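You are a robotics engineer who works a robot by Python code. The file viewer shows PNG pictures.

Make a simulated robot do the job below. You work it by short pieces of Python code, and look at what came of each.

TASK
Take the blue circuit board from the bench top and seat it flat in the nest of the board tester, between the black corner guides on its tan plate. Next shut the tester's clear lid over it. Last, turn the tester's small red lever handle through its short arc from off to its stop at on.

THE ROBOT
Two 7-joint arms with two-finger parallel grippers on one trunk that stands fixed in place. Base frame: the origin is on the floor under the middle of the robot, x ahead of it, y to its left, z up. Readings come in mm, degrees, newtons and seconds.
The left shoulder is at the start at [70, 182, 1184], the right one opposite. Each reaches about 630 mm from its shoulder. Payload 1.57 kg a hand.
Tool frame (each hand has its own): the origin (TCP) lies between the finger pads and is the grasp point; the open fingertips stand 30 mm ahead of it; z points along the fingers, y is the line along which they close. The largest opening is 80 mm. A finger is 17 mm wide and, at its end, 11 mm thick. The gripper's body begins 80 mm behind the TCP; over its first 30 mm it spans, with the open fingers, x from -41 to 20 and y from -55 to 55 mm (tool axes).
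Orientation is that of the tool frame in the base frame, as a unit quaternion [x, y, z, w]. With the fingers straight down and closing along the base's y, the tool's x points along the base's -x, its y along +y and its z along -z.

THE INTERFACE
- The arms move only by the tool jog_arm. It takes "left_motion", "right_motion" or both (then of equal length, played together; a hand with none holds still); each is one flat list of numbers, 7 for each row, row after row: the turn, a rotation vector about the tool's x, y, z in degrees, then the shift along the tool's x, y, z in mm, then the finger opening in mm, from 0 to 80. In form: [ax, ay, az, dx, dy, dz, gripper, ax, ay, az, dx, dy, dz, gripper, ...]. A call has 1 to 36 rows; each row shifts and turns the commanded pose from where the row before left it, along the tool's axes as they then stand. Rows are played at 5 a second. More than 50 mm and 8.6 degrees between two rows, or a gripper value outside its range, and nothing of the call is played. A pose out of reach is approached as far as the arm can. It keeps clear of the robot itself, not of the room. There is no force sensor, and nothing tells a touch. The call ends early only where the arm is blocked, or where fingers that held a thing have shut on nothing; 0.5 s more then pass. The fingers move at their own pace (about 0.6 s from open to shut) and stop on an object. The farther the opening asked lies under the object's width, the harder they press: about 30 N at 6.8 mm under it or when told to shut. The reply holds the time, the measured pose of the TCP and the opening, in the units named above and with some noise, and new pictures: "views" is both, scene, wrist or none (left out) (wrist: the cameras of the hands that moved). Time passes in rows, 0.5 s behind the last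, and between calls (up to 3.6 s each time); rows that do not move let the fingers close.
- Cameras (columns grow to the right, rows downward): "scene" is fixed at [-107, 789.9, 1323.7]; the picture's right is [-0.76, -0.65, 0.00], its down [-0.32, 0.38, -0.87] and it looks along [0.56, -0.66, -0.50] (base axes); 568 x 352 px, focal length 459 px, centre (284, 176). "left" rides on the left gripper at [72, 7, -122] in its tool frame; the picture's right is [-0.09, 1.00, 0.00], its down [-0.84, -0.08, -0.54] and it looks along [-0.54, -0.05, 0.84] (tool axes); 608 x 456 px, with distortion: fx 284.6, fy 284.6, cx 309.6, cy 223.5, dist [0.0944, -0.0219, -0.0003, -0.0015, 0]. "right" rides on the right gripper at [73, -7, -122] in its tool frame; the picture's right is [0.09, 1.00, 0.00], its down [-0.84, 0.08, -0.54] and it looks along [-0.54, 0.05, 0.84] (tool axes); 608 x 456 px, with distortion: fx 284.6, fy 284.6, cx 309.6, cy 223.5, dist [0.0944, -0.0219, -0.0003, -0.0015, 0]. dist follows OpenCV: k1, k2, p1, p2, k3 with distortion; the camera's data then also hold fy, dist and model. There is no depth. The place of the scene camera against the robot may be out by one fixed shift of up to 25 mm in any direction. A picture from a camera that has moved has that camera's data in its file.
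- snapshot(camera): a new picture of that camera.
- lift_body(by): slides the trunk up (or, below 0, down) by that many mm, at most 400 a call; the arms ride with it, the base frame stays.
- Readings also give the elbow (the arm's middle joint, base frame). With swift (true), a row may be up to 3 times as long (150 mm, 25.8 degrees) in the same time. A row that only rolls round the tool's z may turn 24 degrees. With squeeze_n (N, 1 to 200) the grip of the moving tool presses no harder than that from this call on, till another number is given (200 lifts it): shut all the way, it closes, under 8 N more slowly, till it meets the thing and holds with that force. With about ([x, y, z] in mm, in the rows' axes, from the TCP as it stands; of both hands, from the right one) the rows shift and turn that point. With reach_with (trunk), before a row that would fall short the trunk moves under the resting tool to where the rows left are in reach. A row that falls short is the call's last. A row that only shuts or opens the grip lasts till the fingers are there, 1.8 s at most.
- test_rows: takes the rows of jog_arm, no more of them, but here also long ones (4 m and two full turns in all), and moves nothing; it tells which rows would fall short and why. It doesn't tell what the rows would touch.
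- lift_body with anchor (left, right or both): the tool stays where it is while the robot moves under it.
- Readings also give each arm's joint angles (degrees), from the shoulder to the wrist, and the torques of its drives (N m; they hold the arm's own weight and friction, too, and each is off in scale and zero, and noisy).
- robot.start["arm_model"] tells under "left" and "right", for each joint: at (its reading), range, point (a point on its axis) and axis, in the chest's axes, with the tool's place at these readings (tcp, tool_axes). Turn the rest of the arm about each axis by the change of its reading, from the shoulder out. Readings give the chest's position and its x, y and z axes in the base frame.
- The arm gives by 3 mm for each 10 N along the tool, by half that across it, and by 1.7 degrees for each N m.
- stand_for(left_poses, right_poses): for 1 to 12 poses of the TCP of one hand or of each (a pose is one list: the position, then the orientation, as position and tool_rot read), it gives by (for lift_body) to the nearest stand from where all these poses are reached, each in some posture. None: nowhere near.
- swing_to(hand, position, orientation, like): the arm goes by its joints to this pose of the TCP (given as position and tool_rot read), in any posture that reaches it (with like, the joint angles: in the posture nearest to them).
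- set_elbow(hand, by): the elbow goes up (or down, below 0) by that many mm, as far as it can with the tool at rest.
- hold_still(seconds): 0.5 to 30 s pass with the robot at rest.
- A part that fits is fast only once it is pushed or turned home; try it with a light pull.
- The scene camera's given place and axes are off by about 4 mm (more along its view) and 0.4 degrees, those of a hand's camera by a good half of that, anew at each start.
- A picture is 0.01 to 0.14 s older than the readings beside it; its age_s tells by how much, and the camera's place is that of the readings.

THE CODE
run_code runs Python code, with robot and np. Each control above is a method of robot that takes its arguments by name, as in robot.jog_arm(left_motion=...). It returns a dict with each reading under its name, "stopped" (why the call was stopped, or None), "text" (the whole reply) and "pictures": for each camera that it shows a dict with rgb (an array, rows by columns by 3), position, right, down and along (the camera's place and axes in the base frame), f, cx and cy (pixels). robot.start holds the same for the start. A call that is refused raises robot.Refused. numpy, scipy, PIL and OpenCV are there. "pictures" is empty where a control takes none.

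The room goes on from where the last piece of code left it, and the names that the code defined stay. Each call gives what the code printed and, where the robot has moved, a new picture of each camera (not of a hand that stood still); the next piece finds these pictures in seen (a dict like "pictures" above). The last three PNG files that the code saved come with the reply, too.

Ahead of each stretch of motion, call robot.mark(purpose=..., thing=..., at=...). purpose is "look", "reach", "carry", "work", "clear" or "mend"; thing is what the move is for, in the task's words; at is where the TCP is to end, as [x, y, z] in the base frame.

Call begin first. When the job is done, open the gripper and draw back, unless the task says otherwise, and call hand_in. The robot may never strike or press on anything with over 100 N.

Request:
begin()

```text
The code runs in /workdir/runs/start0.
time_s: 0.0
left_position: [229.1, 304.2, 1142.9]
left_tool_rot: [-0.001, 1.0, 0.0, 0.0]
left_gripper_width: 79.9
left_joint angles: [23.7, 117.2, 7.3, 116.4, 128.2, -105.2, 27.7]
left_joint torques: [2.61, 2.91, 1.64, -1.25, 0.01, -0.02, -0.02]
left_elbow: [49.2, 376.5, 1289.0]
right_position: [278.2, 23.5, 1140.1]
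right_tool_rot: [0.0, 1.0, 0.0, 0.0]
right_gripper_width: 80.1
right_joint angles: [118.3, 3.2, -77.1, 87.7, -61.5, 104.0, -88.7]
right_joint torques: [4.78, 1.32, 2.51, -1.4, 0.03, 0.01, 0.02]
right_elbow: [258.2, -171.7, 1293.6]
trunk travel left (down, up): [-821.0, 119.0]
chest position: [1.4, 2.4, 1184.7]
chest axes: [[1.0, 0.0004, -0.0016], [-0.0004, 1.0, -0.0017], [0.0016, 0.0017, 1.0]]
at 0 s; pictures: scene, right, left
```

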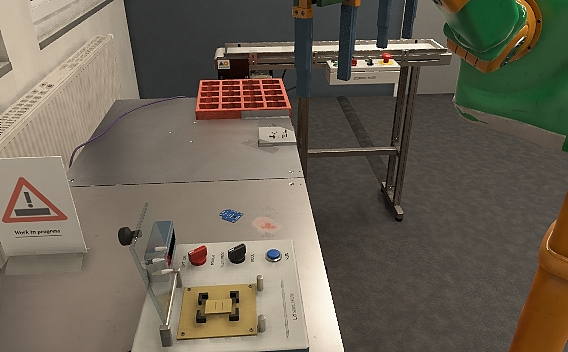

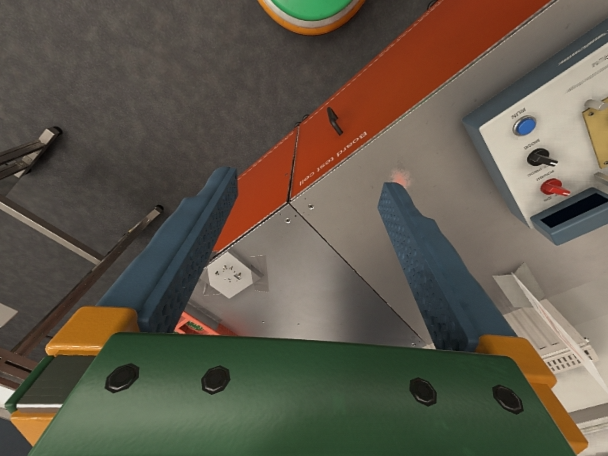

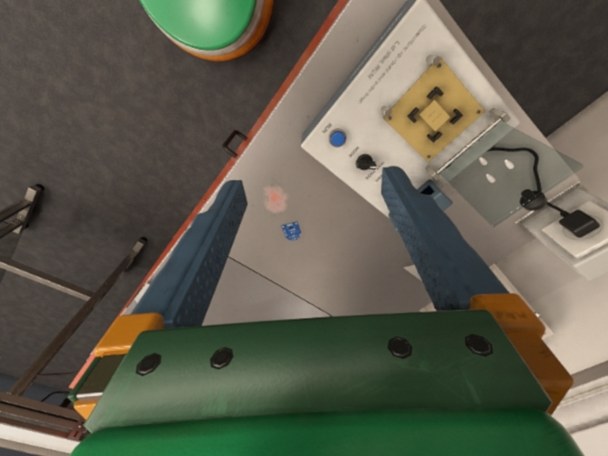

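```python
import json, cv2
from PIL import Image
st=robot.start
for k,v in st.items():
    if k not in('pictures','text'): print(k,v)
for c,p in st['pictures'].items():
    print(c,{k:v for k,v in p.items() if k!='rgb'})
def crop(p,x0,y0,x1,y1,s,name):
    im=Image.fromarray(np.asarray(p['rgb']).astype(np.uint8)).crop((x0,y0,x1,y1)).resize(((x1-x0)*s,(y1-y0)*s),Image.BICUBIC)
    im.save(name)
P0=st['pictures']
crop(P0['scene'],100,180,340,352,5,'a.png')
crop(P0['left'],260,0,608,260,4,'b.png')
crop(P0['right'],430,20,608,260,5,'c.png')
```

```text
stopped None
time_s 0.0
left_position [229.1, 304.2, 1142.9]
left_tool_rot [-0.001, 1.0, 0.0, 0.0]
left_gripper_width 79.9
left_joint angles [23.7, 117.2, 7.3, 116.4, 128.2, -105.2, 27.7]
left_joint torques [2.61, 2.91, 1.64, -1.25, 0.01, -0.02, -0.02]
left_elbow [49.2, 376.5, 1289.0]
right_position [278.2, 23.5, 1140.1]
right_tool_rot [0.0, 1.0, 0.0, 0.0]
right_gripper_width 80.1
right_joint angles [118.3, 3.2, -77.1, 87.7, -61.5, 104.0, -88.7]
right_joint torques [4.78, 1.32, 2.51, -1.4, 0.03, 0.01, 0.02]
right_elbow [258.2, -171.7, 1293.6]
trunk travel left (down, up) [-821.0, 119.0]
chest position [1.4, 2.4, 1184.7]
chest axes [[1.0, 0.0004, -0.0016], [-0.0004, 1.0, -0.0017], [0.0016, 0.0017, 1.0]]
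arm_model {'left': {'at': [23.72, 117.18, 7.29, 116.44, 128.21, -105.23, 27.72], 'range': [[-66.0, 170.0], [-23.0, 147.0], [-147.0, 147.0], [2.0, 144.0], [-164.0, 164.0], [-115.0, 115.0], [-172.0, 172.0]], 'point': [[68.1, 127.7, 0.1], [68.1, 180.0, 0.2], [56.0, 238.2, 27.7], [47.1, 372.8, 103.1], [107.0, 361.1, 133.6], [224.1, 299.6, 169.8], [224.3, 299.8, 114.8]], 'axis': [[0.0, -1.0, -0.0017], [0.9148, -0.0007, 0.4038], [0.1844, -0.8889, -0.4194], [0.4724, 0.4544, -0.7552], [-0.8538, 0.4485, -0.2642], [-0.464, -0.8858, -0.0041], [-0.0033, -0.0029, 1.0]], 'slides': [False, False, False, False, False, False, False], 'tcp': [224.8, 300.2, -40.2], 'tool_axes': [[-1.0, -0.0012, -0.0033], [-0.0012, 1.0, 0.0029], [0.0033, 0.0029, -1.0]]}, 'right': {'at': [118.3, 3.22, -77.07, 87.67, -61.47, 103.96, -88.73], 'range': [[-66.0, 170.0], [-23.0, 147.0], [-147.0, 147.0], [2.0, 144.0], [-164.0, 164.0], [-115.0, 115.0], [-172.0, 172.0]], 'point': [[68.1, -131.9, -0.3], [68.1, -184.1, -0.4], [125.6, -187.8, 30.7], [258.6, -174.8, 108.3], [276.8, -114.4, 134.4], [273.7, 18.5, 167.8], [273.9, 18.7, 112.8]], 'axis': [[0.0, -1.0, -0.0017], [0.4755, 0.0015, -0.8797], [0.8783, -0.0571, 0.4747], [-0.4745, -0.2249, 0.851], [-0.0225, 0.9696, 0.2437], [-0.9997, -0.0227, -0.0022], [0.0022, 0.0026, -1.0]], 'slides': [False, False, False, False, False, False, False], 'tcp': [274.2, 19.1, -42.2], 'tool_axes': [[-1.0, -0.0005, -0.0022], [-0.0005, 1.0, 0.0026], [0.0022, 0.0026, -1.0]]}}
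scene {'position': array([-107. ,  789.9, 1323.7]), 'right': array([-0.7635, -0.6458,  0.    ]), 'down': array([-0.3221,  0.3808, -0.8668]), 'along': array([ 0.5597, -0.6618, -0.4987]), 'f': 458.9, 'cx': 284.0, 'cy': 176.0, 'age_s': 0.037}
right {'position': array([ 205.8,   17.1, 1262.9]), 'right': array([-9.400e-02,  9.956e-01,  6.000e-04]), 'down': array([0.8371, 0.0788, 0.5413]), 'along': array([ 0.5388,  0.0514, -0.8408]), 'f': 284.6, 'cx': 309.6, 'cy': 223.5, 'fy': 284.6, 'dist': array([ 0.0944, -0.0219, -0.0003, -0.0015,  0.    ]), 'model': 'radial', 'age_s': 0.024}
left {'position': array([ 156.1,  311.1, 1263.1]), 'right': array([9.030e-02, 9.959e-01, 1.000e-04]), 'down': array([ 0.8367, -0.0759,  0.5424]), 'along': array([ 0.5401, -0.0489, -0.8401]), 'f': 284.6, 'cx': 309.6, 'cy': 223.5, 'fy': 284.6, 'dist': array([ 0.0944, -0.0219, -0.0003, -0.0015,  0.    ]), 'model': 'radial', 'age_s': 0.039}
at 0 s; pictures: a.png, b.png, c.png
```

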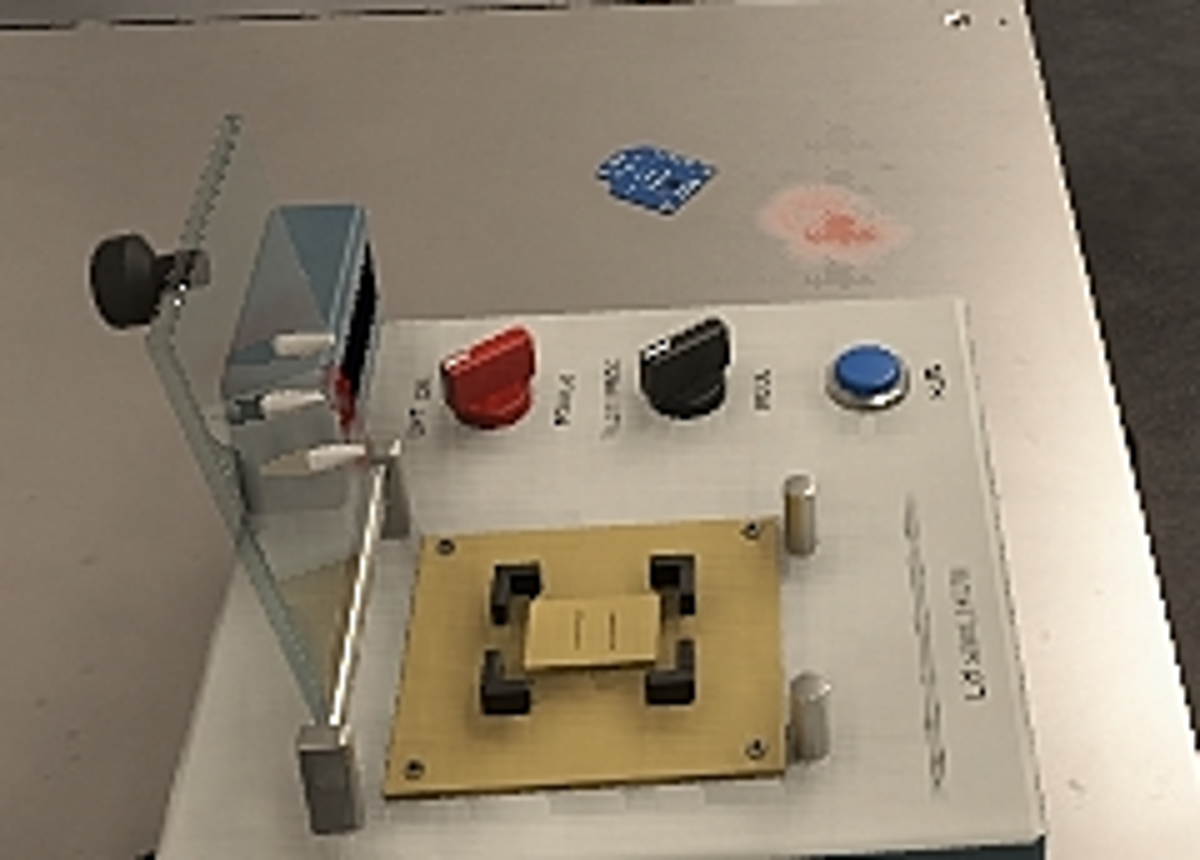

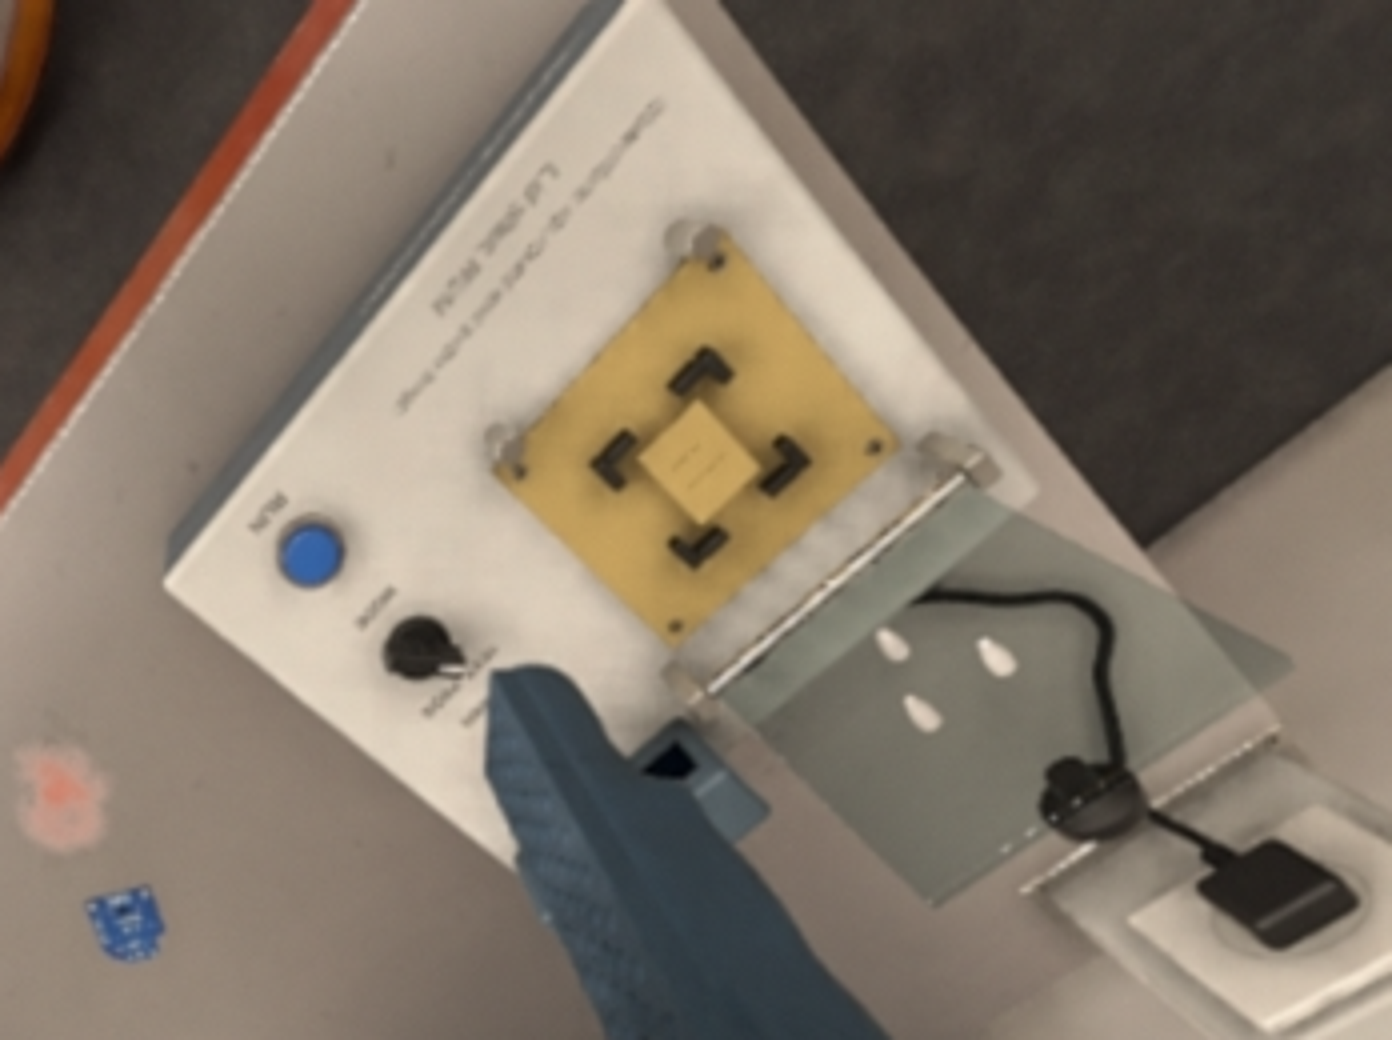

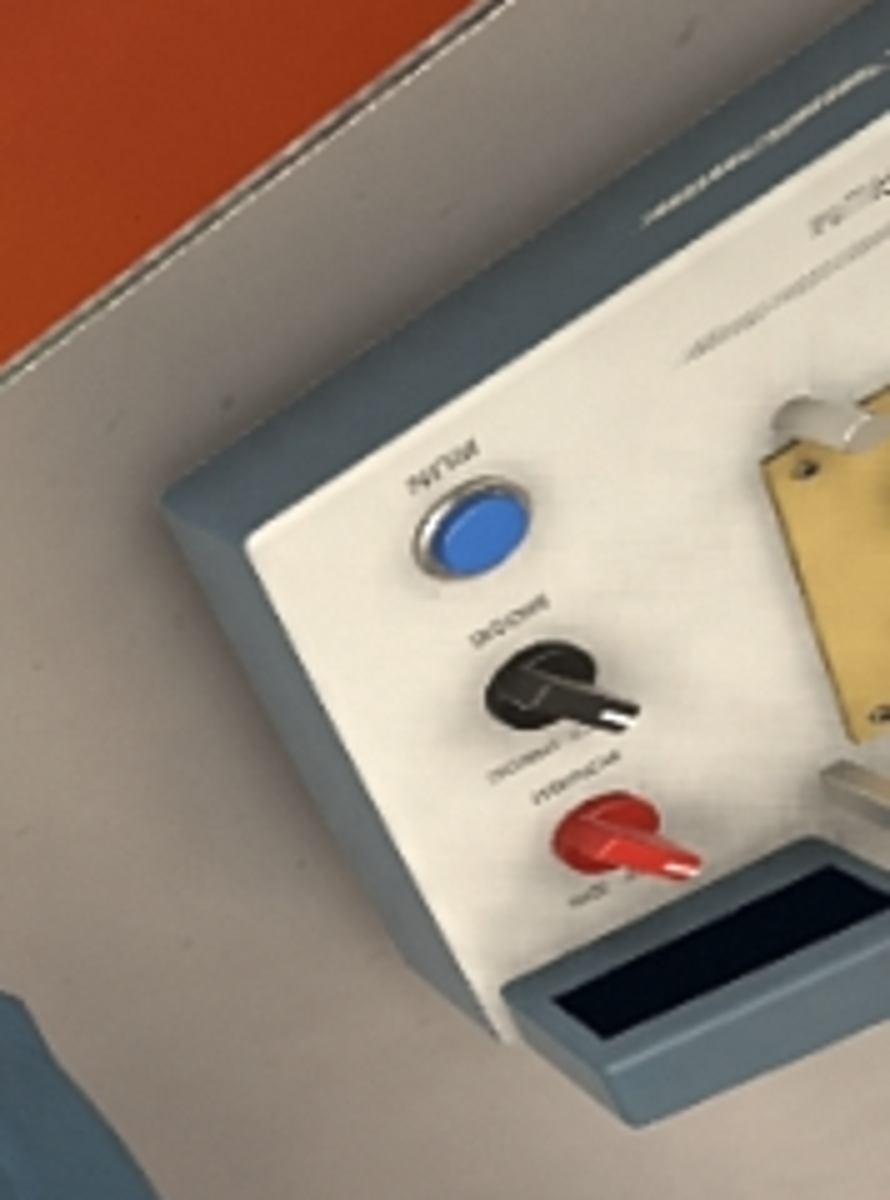

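```python
from scipy.spatial.transform import Rotation as Rot
np.set_printoptions(precision=2,suppress=True)
def KD(p):
    K=np.array([[p['f'],0,p['cx']],[0,p.get('fy',p['f']),p['cy']],[0,0,1.]])
    return K,np.array(p.get('dist',np.zeros(5)),float)
def Rc(p): return np.array([p['right'],p['down'],p['along']],float).T
def ray(p,u,v):
    K,D=KD(p)
    x=cv2.undistortPointsIter(np.array([[[u,v]]],float),K,D,None,None,(3,50,1e-9))[0,0]
    d=Rc(p)@np.array([x[0],x[1],1]); return np.array(p['position'],float),d/np.linalg.norm(d)
def onz(p,u,v,z):
    o,d=ray(p,u,v); return o+d*(z-o[2])/d[2]
def proj(p,X):
    K,D=KD(p); X=np.atleast_2d(np.array(X,float))
    c=(X-p['position'])@np.linalg.inv(Rc(p)).T
    return cv2.projectPoints(c,np.zeros(3),np.zeros(3),K,D)[0][:,0]
def tri(obs):
    A=np.zeros((3,3));b=np.zeros(3);rs=[]
    for p,u,v in obs:
        o,d=ray(p,u,v);M=np.eye(3)-np.outer(d,d);A+=M;b+=M@o;rs.append((o,M))
    X=np.linalg.solve(A,b)
    return X,np.array([np.linalg.norm(M@(X-o)) for o,M in rs])
S=lambda x,y:(P0['scene'],100+x/5-.5,180+y/5-.5)
L=lambda x,y:(P0['left'],260+x/4-.5,y/4-.5)
R=lambda x,y:(P0['right'],430+x/5-.5,20+y/5-.5)
pts={'board':[S(657,178),L(127,923)],
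'blue':[S(867,368),L(311,555),R(481,531)],
'stain':[S(835,228),L(62,792)],
'corner_front_right':[S(962,298),L(166,583),R(247,543)],
'corner_front_left':[S(1042,832),L(645,-15)],
'screwFR':[S(751,530),L(519,471),R(805,468)],
'screwFL':[S(756,749),L(716,262)],
'screwBL':[S(414,769),L(874,447)],
'screwBR':[S(445,546),L(675,627),R(880,714)],
'ped':[S(594,630),L(699,461)],
'knob':[S(122,282),L(1093,803)],
'lidTR':[S(234,117),L(935,905)],
'lidTL':[S(155,335),L(1290,661)],
'redtip':[S(455,363),R(683,868)],
'blacktip':[S(655,349),R(620,717),L(453,670)],
'hingeL':[S(333,728),L(972,472)],
'hingeR':[S(385,455),L(706,692)],
'postR':[S(799,484),R(862,432),L(497,440)],
'postL':[S(811,684),L(682,237)],
}
for k,o in pts.items(): print(k,*tri(o))
```

```text
board [499.49 242.6  758.38] [4.81 4.81]
blue [291.38 341.03 825.72] [5.37 3.91 2.51]
stain [416.86 220.56 759.48] [4.3 4.3]
corner_front_right [299.74 282.94 816.71] [4.19 4.3  2.51]
corner_front_left [137.17 446.97 818.58] [3. 3.]
screwFR [269.59 419.13 823.38] [5.39 4.13 1.66]
screwFL [210.78 479.23 823.51] [4.16 4.16]
screwBL [275.94 544.84 823.41] [5.17 5.17]
screwBR [335.72 484.61 823.06] [5.72 4.88 1.15]
ped [271.74 482.09 829.82] [4.82 4.82]
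knob [350.41 559.96 958.84] [6.62 6.62]
lidTR [368.14 511.05 978.15] [5.55 5.55]
lidTL [301.68 578.38 977.9 ] [7.02 7.02]
redtip [384.72 440.35 842.22] [3.15 3.15]
blacktip [336.39 394.06 842.73] [5.73 1.87 4.5 ]
hingeL [280.6  563.86 851.67] [5.35 5.35]
hingeR [351.7  489.57 853.53] [6.27 6.27]
postR [256.28 408.46 842.63] [6.91 0.41 7.02]
postL [202.53 462.47 839.89] [6.09 6.09]
at 0 s; pictures: none, as the robot has not moved
```

```python
from scipy.optimize import least_squares
def adj(p,t,r):
    q=dict(p); M=Rot.from_rotvec(np.radians(r)).as_matrix()
    q['position']=p['position']+t
    for k in('right','down','along'): q[k]=M@p[k]
    return q
names=list(pts)
def cname(p): return [c for c in P0 if P0[c] is p][0]
def res(x):
    cams={c:adj(P0[c],x[i*6:i*6+3],x[i*6+3:i*6+6]) for i,c in enumerate(['scene','left','right'])}
    r=[x[0:3]/14,x[3:6]/.4,x[6:9]/2,x[9:12]/.25,x[12:15]/2,x[15:18]/.25]
    for j,n in enumerate(names):
        X=x[18+3*j:21+3*j]
        for p,u,v in pts[n]: r.append((proj(cams[cname(p)],X)[0]-[u,v])/.6)
    return np.concatenate(r)
x0=np.concatenate([np.zeros(18)]+[tri(pts[n])[0] for n in names])
s=least_squares(res,x0,loss='soft_l1')
print(s.x[:18].reshape(3,6),s.cost)
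for j,n in enumerate(names): print(n,s.x[18+3*j:21+3*j])
scene_adj=s.x[:6].copy()
crop(P0['scene'],210,200,254,232,24,'a.png')
crop(P0['left'],272,212,312,250,24,'b.png')
crop(P0['scene'],185,280,255,330,16,'c.png')
```

```text
[[ -7.29  -2.52 -11.6    0.17  -0.17   0.13]
 [  0.55   0.1    1.55   0.04  -0.01  -0.08]
 [ -0.41  -0.05  -1.23  -0.2    0.08   0.04]] 16.158669471906432
board [506.32 238.53 742.57]
blue [290.97 342.13 816.35]
stain [422.72 215.62 742.19]
corner_front_right [299.93 283.25 806.52]
corner_front_left [134.58 449.17 808.47]
screwFR [268.57 421.04 814.7 ]
screwFL [209.08 481.34 813.83]
screwBL [274.71 547.03 814.91]
screwBR [335.19 486.53 815.13]
ped [270.95 483.86 820.12]
knob [349.63 561.36 951.92]
lidTR [367.68 512.18 971.24]
lidTL [300.18 580.06 971.23]
redtip [382.15 441.56 833.52]
blacktip [336.22 395.43 834.26]
hingeL [279.22 566.07 843.76]
hingeR [352.03 490.91 844.25]
postR [255.5  411.27 834.24]
postL [199.92 463.9  830.46]
at 0 s; pictures: a.png, b.png, c.png
```

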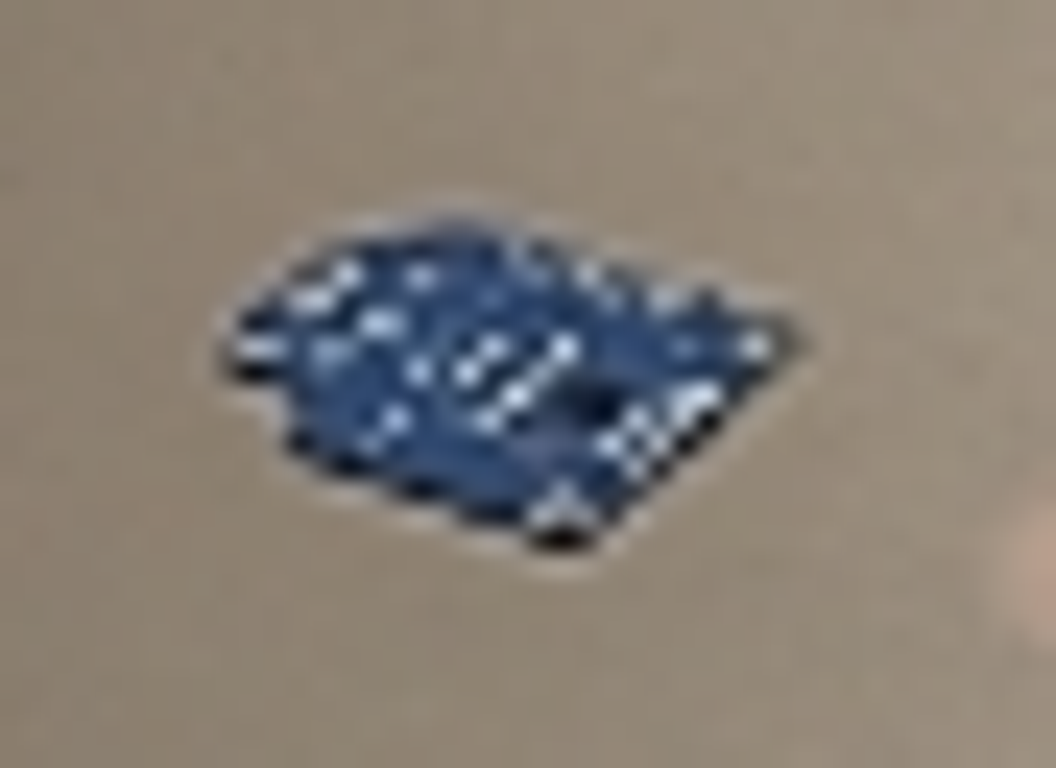

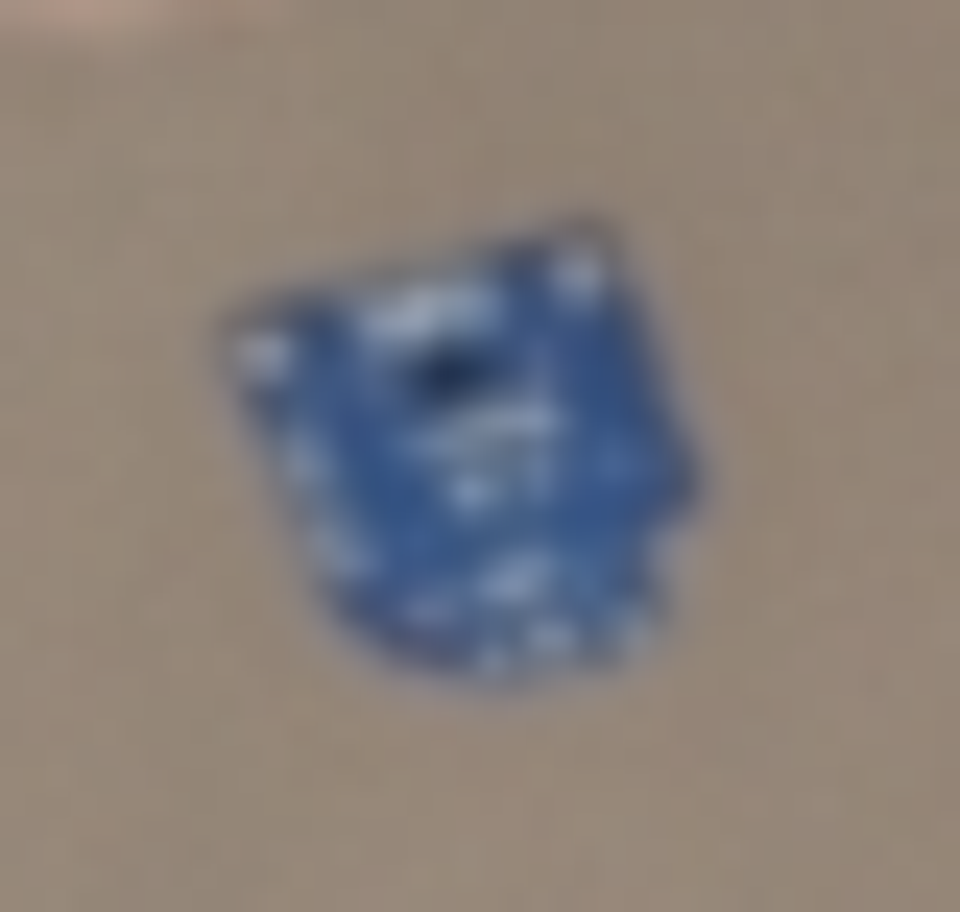

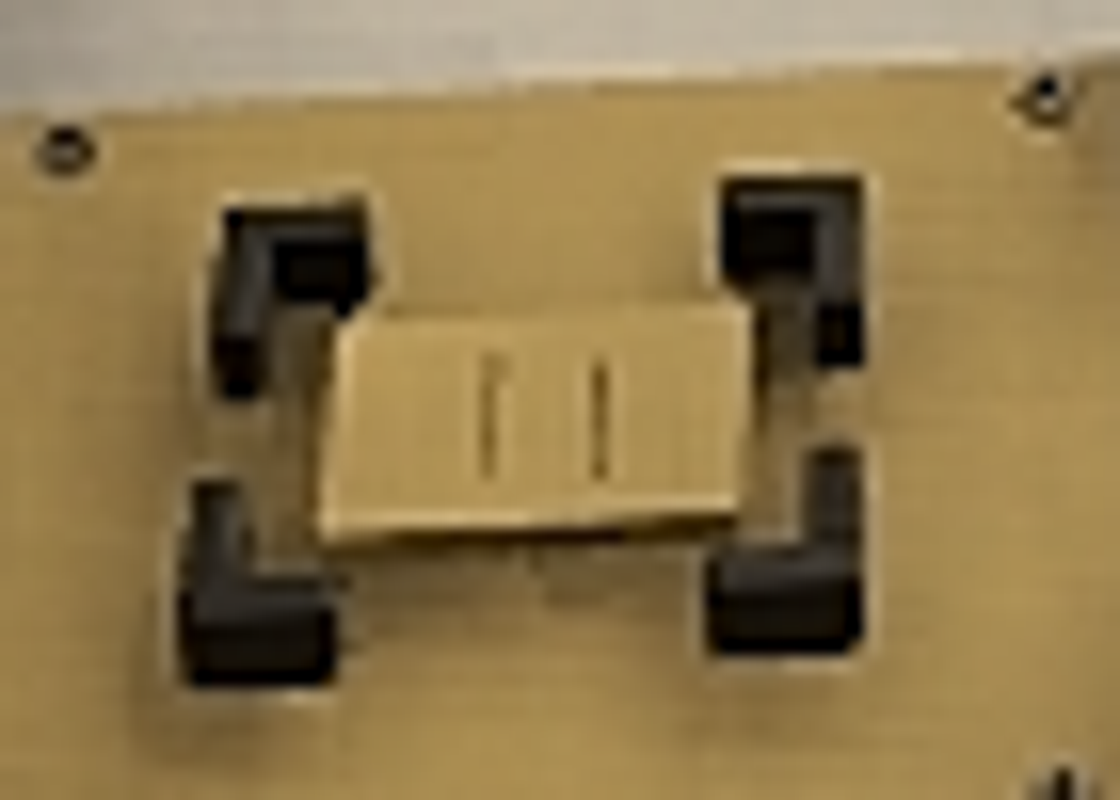

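```python
def avg(cam,n=6):
    ps=[robot.snapshot(camera=cam)['pictures'][cam] for i in range(n)]
    q=dict(ps[-1]); q['rgb']=np.mean([p['rgb'] for p in ps],0)
    for k in('position','right','down','along'): q[k]=np.mean([p[k] for p in ps],0)
    return q
A0={c:avg(c) for c in('scene','left','right')}
for c in A0: print(A0[c]['position'],A0[c]['along']*1000)
def ortho(p,c,half,s,yaw=0,grid=10,name=None):
    # picture: up = direction yaw (deg from +x), right = to the right of it
    n=int(2*half*s); g=(np.arange(n)+.5)/s-half
    up=np.array([np.cos(np.radians(yaw)),np.sin(np.radians(yaw)),0]); rt=np.array([up[1],-up[0],0])
    U,V=np.meshgrid(g,-g); X=np.array(c)+U[...,None]*rt+V[...,None]*up
    uv=proj(p,X.reshape(-1,3)).reshape(n,n,2).astype(np.float32)
    im=np.clip(cv2.remap(np.asarray(p['rgb'],np.float32),uv[...,0],uv[...,1],cv2.INTER_CUBIC),0,255).astype(np.uint8).copy()
    if grid:
        ov=im.copy()
        for t in np.arange(-(half//grid)*grid,half+1,grid):
            k=int((t+half)*s); col=(255,0,0) if t==0 else (0,255,0)
            cv2.line(ov,(k,0),(k,n),col,1);cv2.line(ov,(0,k),(n,k),col,1)
            cv2.putText(ov,str(int(t)),(k+2,12),0,.4,(255,255,255),1);cv2.putText(ov,str(int(-t)),(2,k-2),0,.4,(255,255,255),1)
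        im=cv2.addWeighted(im,.6,ov,.4,0)
    if name: Image.fromarray(im).save(name)
    return im
SC=adj(A0['scene'],scene_adj[:3],scene_adj[3:])
def side(ims,name): Image.fromarray(np.hstack(ims)).save(name)
side([ortho(p,[506,238.5,742.5],40,9) for p in(SC,A0['left'])],'a.png')
side([ortho(p,[271.5,484,822],40,9,yaw=45) for p in(SC,A0['left'])],'b.png')
side([ortho(p,[300,450,810],200,2,yaw=45,grid=50) for p in(SC,A0['left'])],'c.png')
```

```text
[-107.   789.9 1323.7] [ 559.7 -661.8 -498.7]
[ 156.1  311.1 1263.1] [ 540.1  -48.9 -840.1]
[ 205.8   17.1 1262.9] [ 538.8   51.4 -840.8]
at 0 s; pictures: a.png, b.png, c.png
```

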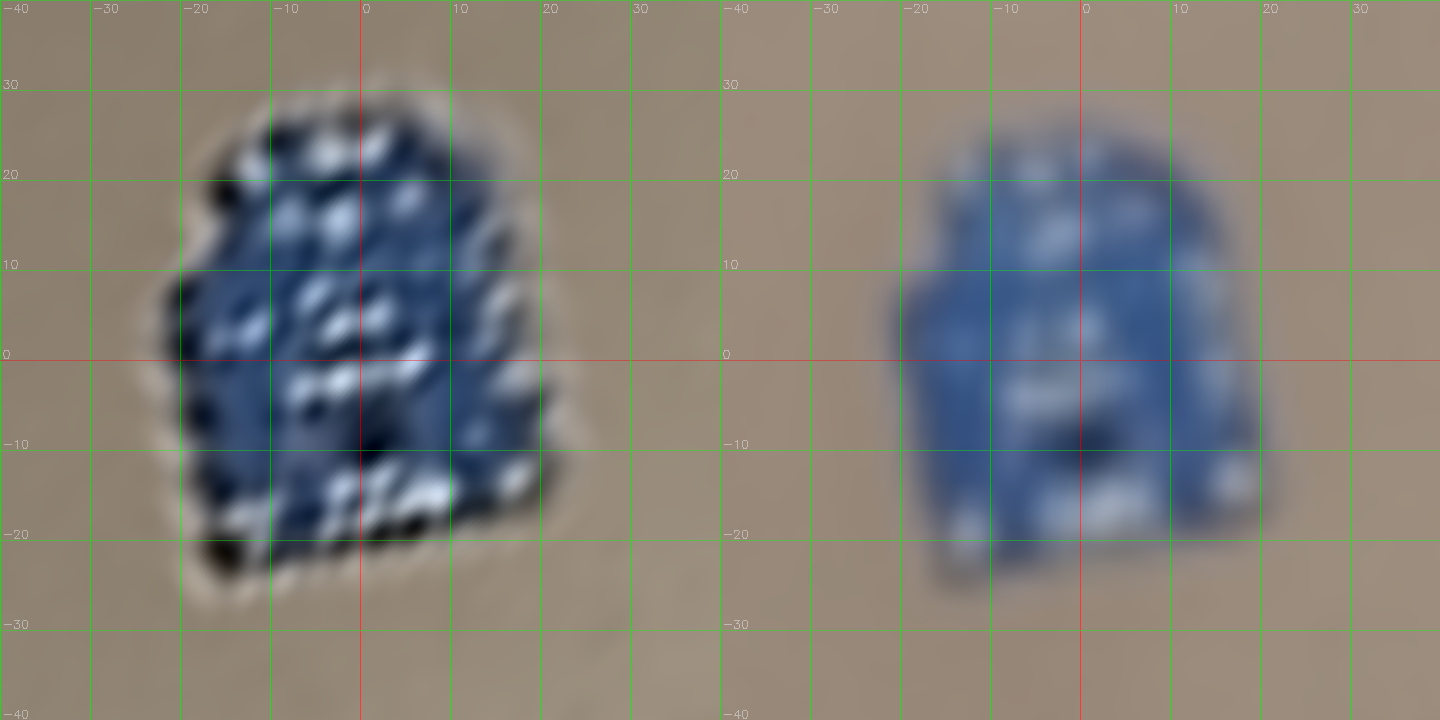

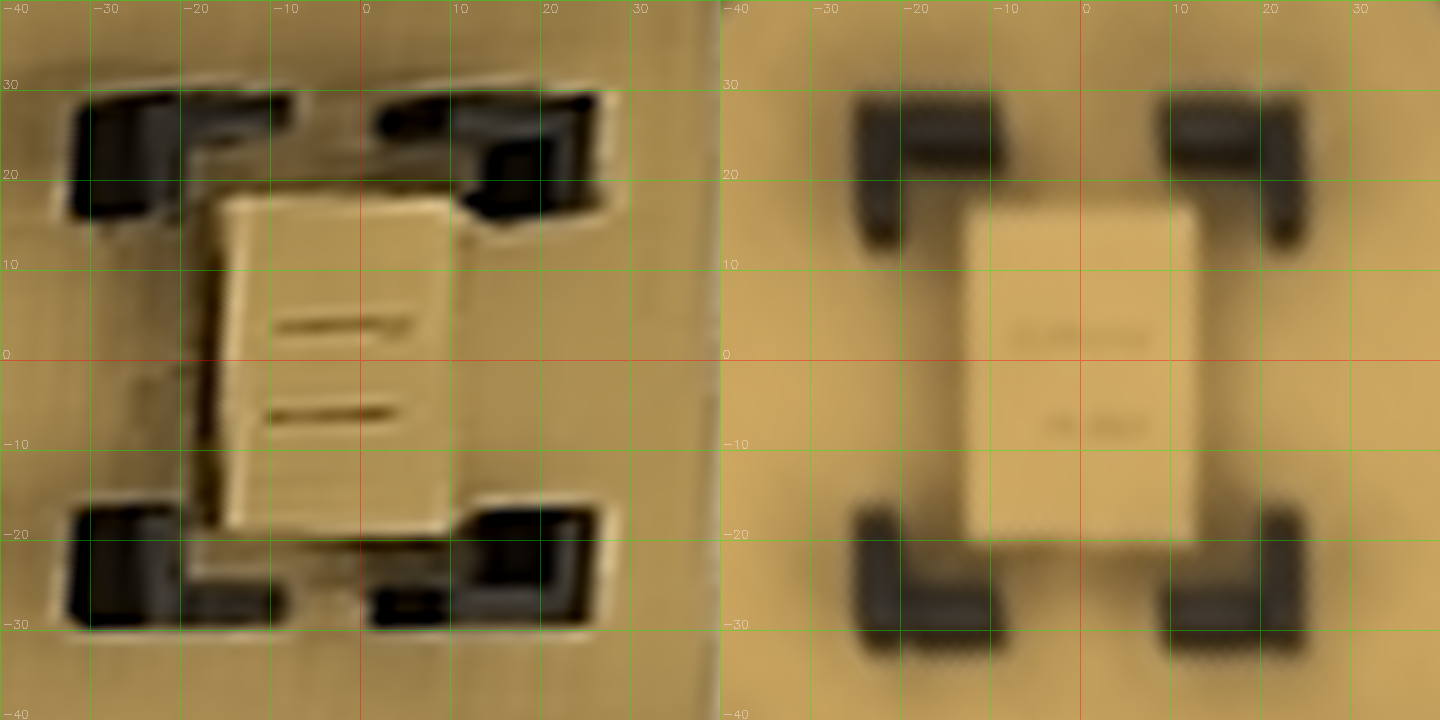

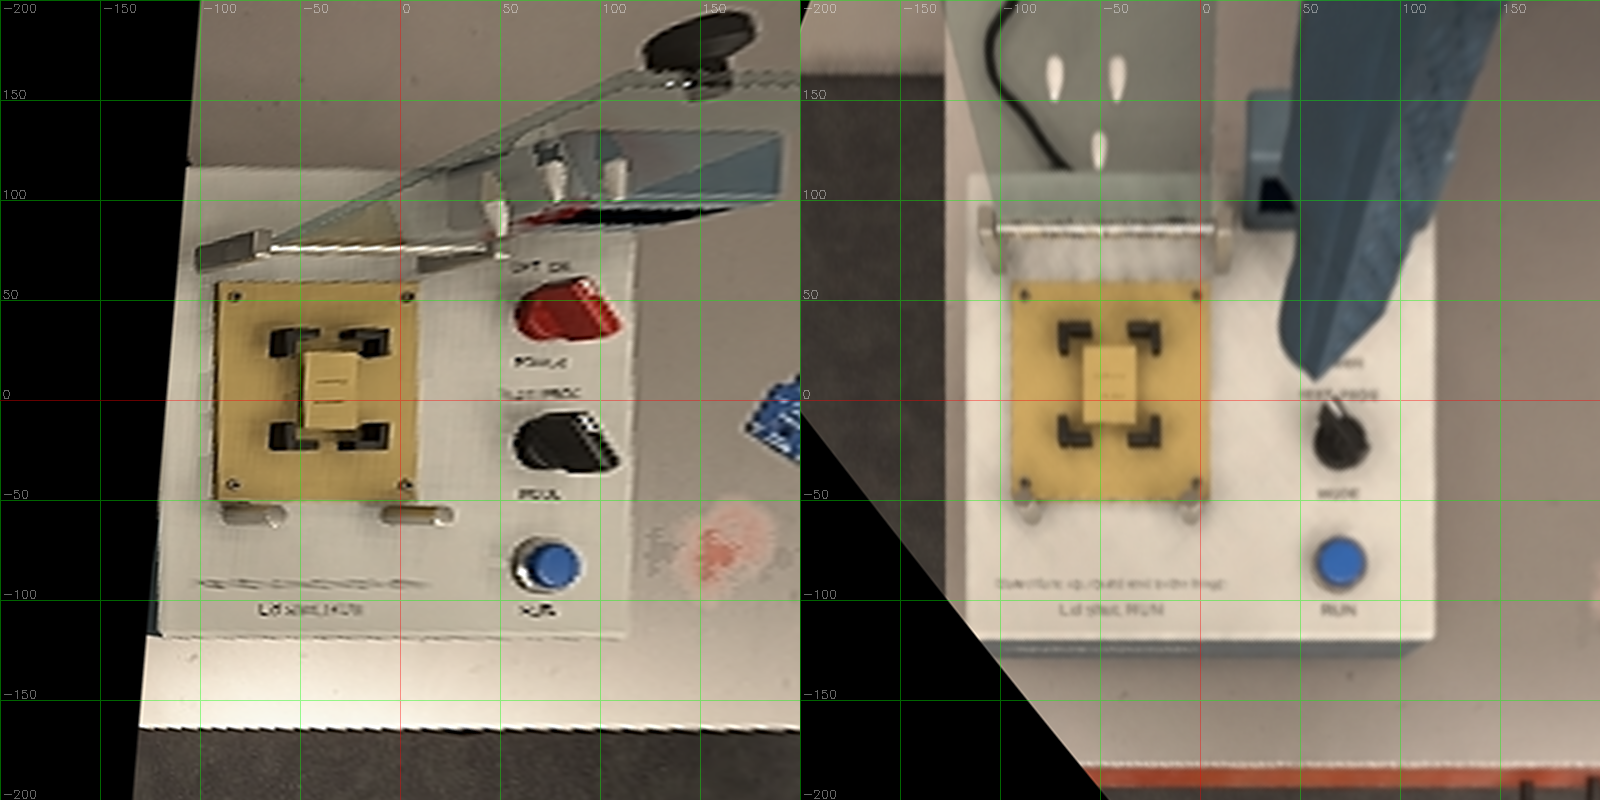

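```python
def Rtool(yaw,tilt,roll=0):
    # fingers down, leaning forward by tilt toward heading yaw
    return (Rot.from_euler('z',yaw,degrees=True)*Rot.from_euler('x',roll,degrees=True)*Rot.from_euler('y',-tilt,degrees=True)*Rot.from_quat([0,1,0,0]))
print(Rtool(0,10).as_matrix())
def plane(p,c,rt,up,half,s,grid=10):
    n=int(2*half*s); g=(np.arange(n)+.5)/s-half
    U,V=np.meshgrid(g,-g); X=np.array(c)+U[...,None]*np.array(rt)+V[...,None]*np.array(up)
    uv=proj(p,X.reshape(-1,3)).reshape(n,n,2).astype(np.float32)
    im=np.clip(cv2.remap(np.asarray(p['rgb'],np.float32),uv[...,0],uv[...,1],cv2.INTER_CUBIC),0,255).astype(np.uint8).copy()
    ov=im.copy()
    for t in np.arange(-(half//grid)*grid,half+1,grid):
        k=int((t+half)*s); col=(255,0,0) if t==0 else (0,255,0)
        cv2.line(ov,(k,0),(k,n),col,1);cv2.line(ov,(0,k),(n,k),col,1)
        cv2.putText(ov,str(int(t)),(k+2,12),0,.4,(255,255,255),1);cv2.putText(ov,str(int(-t)),(2,k-2),0,.4,(255,255,255),1)
    return cv2.addWeighted(im,.6,ov,.4,0)
T=np.array(st['left_position']);M=Rot.from_quat(st['left_tool_rot']).as_matrix()
side([plane(A0['left'],T+M[:,1]*y,M[:,0],M[:,2],45,8) for y in(-40,40)],'a.png')
crop(A0['scene'],280,0,430,110,9,'b.png')
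for tilt in(0,5,8,10,12,15,20):
    ps=[]
    for c,yaw in(([508,239,742],9),([508,239,800],9),([271.5,484,820],45),([271.5,484,870],45)):
        r=Rtool(yaw,tilt); ps.append(list(np.array(c)-r.apply([4,0,30]))+list(r.as_quat()))
    print(tilt,robot.stand_for(left_poses=ps)['text'])
```

```text
[[-0.98  0.    0.17]
 [ 0.    1.    0.  ]
 [-0.17  0.   -0.98]]
0 by: None
5 by: None
8 by: None
10 by: None
12 by: -200.0
15 by: -200.0
20 by: -200.0
at 0 s; pictures: scene, a.png, b.png
```

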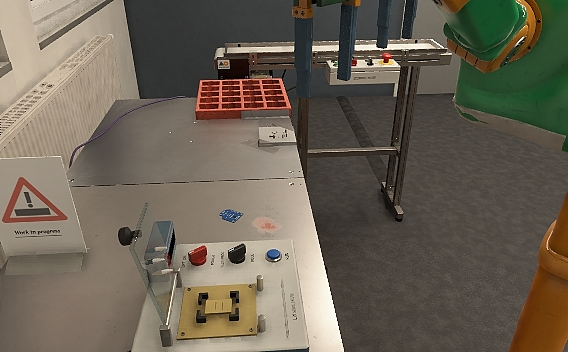

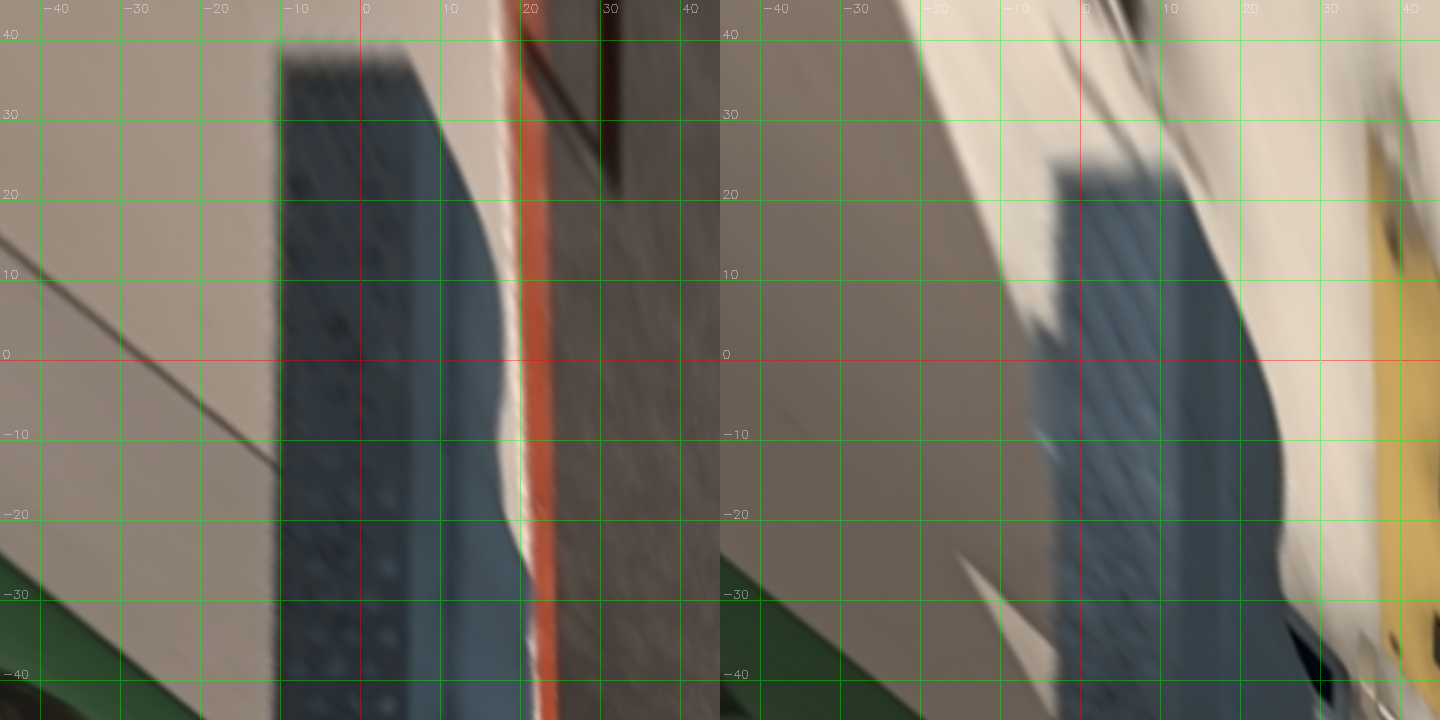

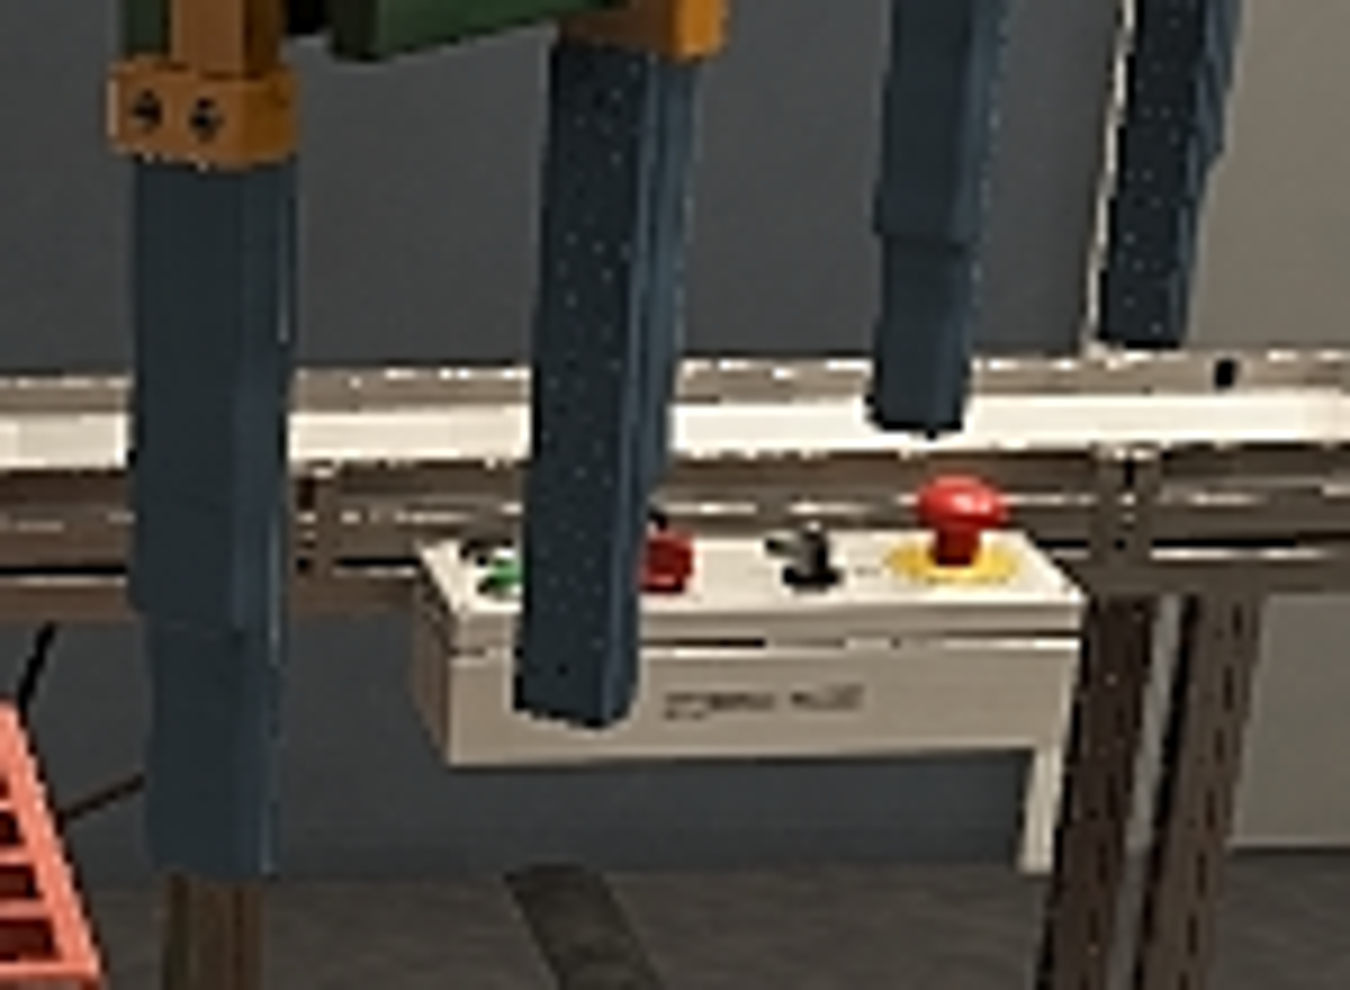

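```python
r12=Rtool(9,12)
G=np.array([507,239,742.])-r12.apply([4,0,30])
robot.mark(purpose='reach',thing='blue circuit board',at=[float(v) for v in G])
last=robot.lift_body(by=-200)
print(last['text'])
A1={c:avg(c) for c in('scene','left','right')}; rd1=last
for c in A1: print(A1[c]['position'],A1[c]['along']*1000)
crop(A1['left'],304,0,608,300,4,'a.png')
```

```text
time_s: 2.8
left_position: [229.5, 304.7, 944.1]
left_tool_rot: [-0.001, 1.0, -0.001, -0.001]
left_gripper_width: 79.9
left_joint angles: [23.4, 117.4, 7.5, 115.8, 128.4, -105.4, 27.4]
left_joint torques: [2.16, 3.08, 1.51, -1.29, -0.05, 0.04, -0.05]
left_elbow: [49.8, 373.9, 1085.3]
right_position: [278.1, 24.1, 941.9]
right_tool_rot: [-0.001, 1.0, -0.001, 0.0]
right_gripper_width: 80.1
right_joint angles: [118.4, 3.1, -76.9, 87.4, -61.4, 104.2, -88.8]
right_joint torques: [5.22, 1.77, 2.56, -1.11, 0.06, 0.01, 0.07]
right_elbow: [260.9, -174.2, 1093.0]
trunk travel left (down, up): [-621.0, 319.0]
chest position: [1.8, 2.1, 984.1]
chest axes: [[1.0, 0.0, -0.0018], [0.0, 1.0, -0.0018], [0.0018, 0.0018, 1.0]]
[-107.   789.9 1323.7] [ 559.7 -661.8 -498.7]
[ 155.2  311.  1063.9] [ 539.2  -49.6 -840.8]
[ 204.3   15.3 1063.2] [ 537.6   50.1 -841.7]
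at 3 s; pictures: scene, right, left, a.png
```

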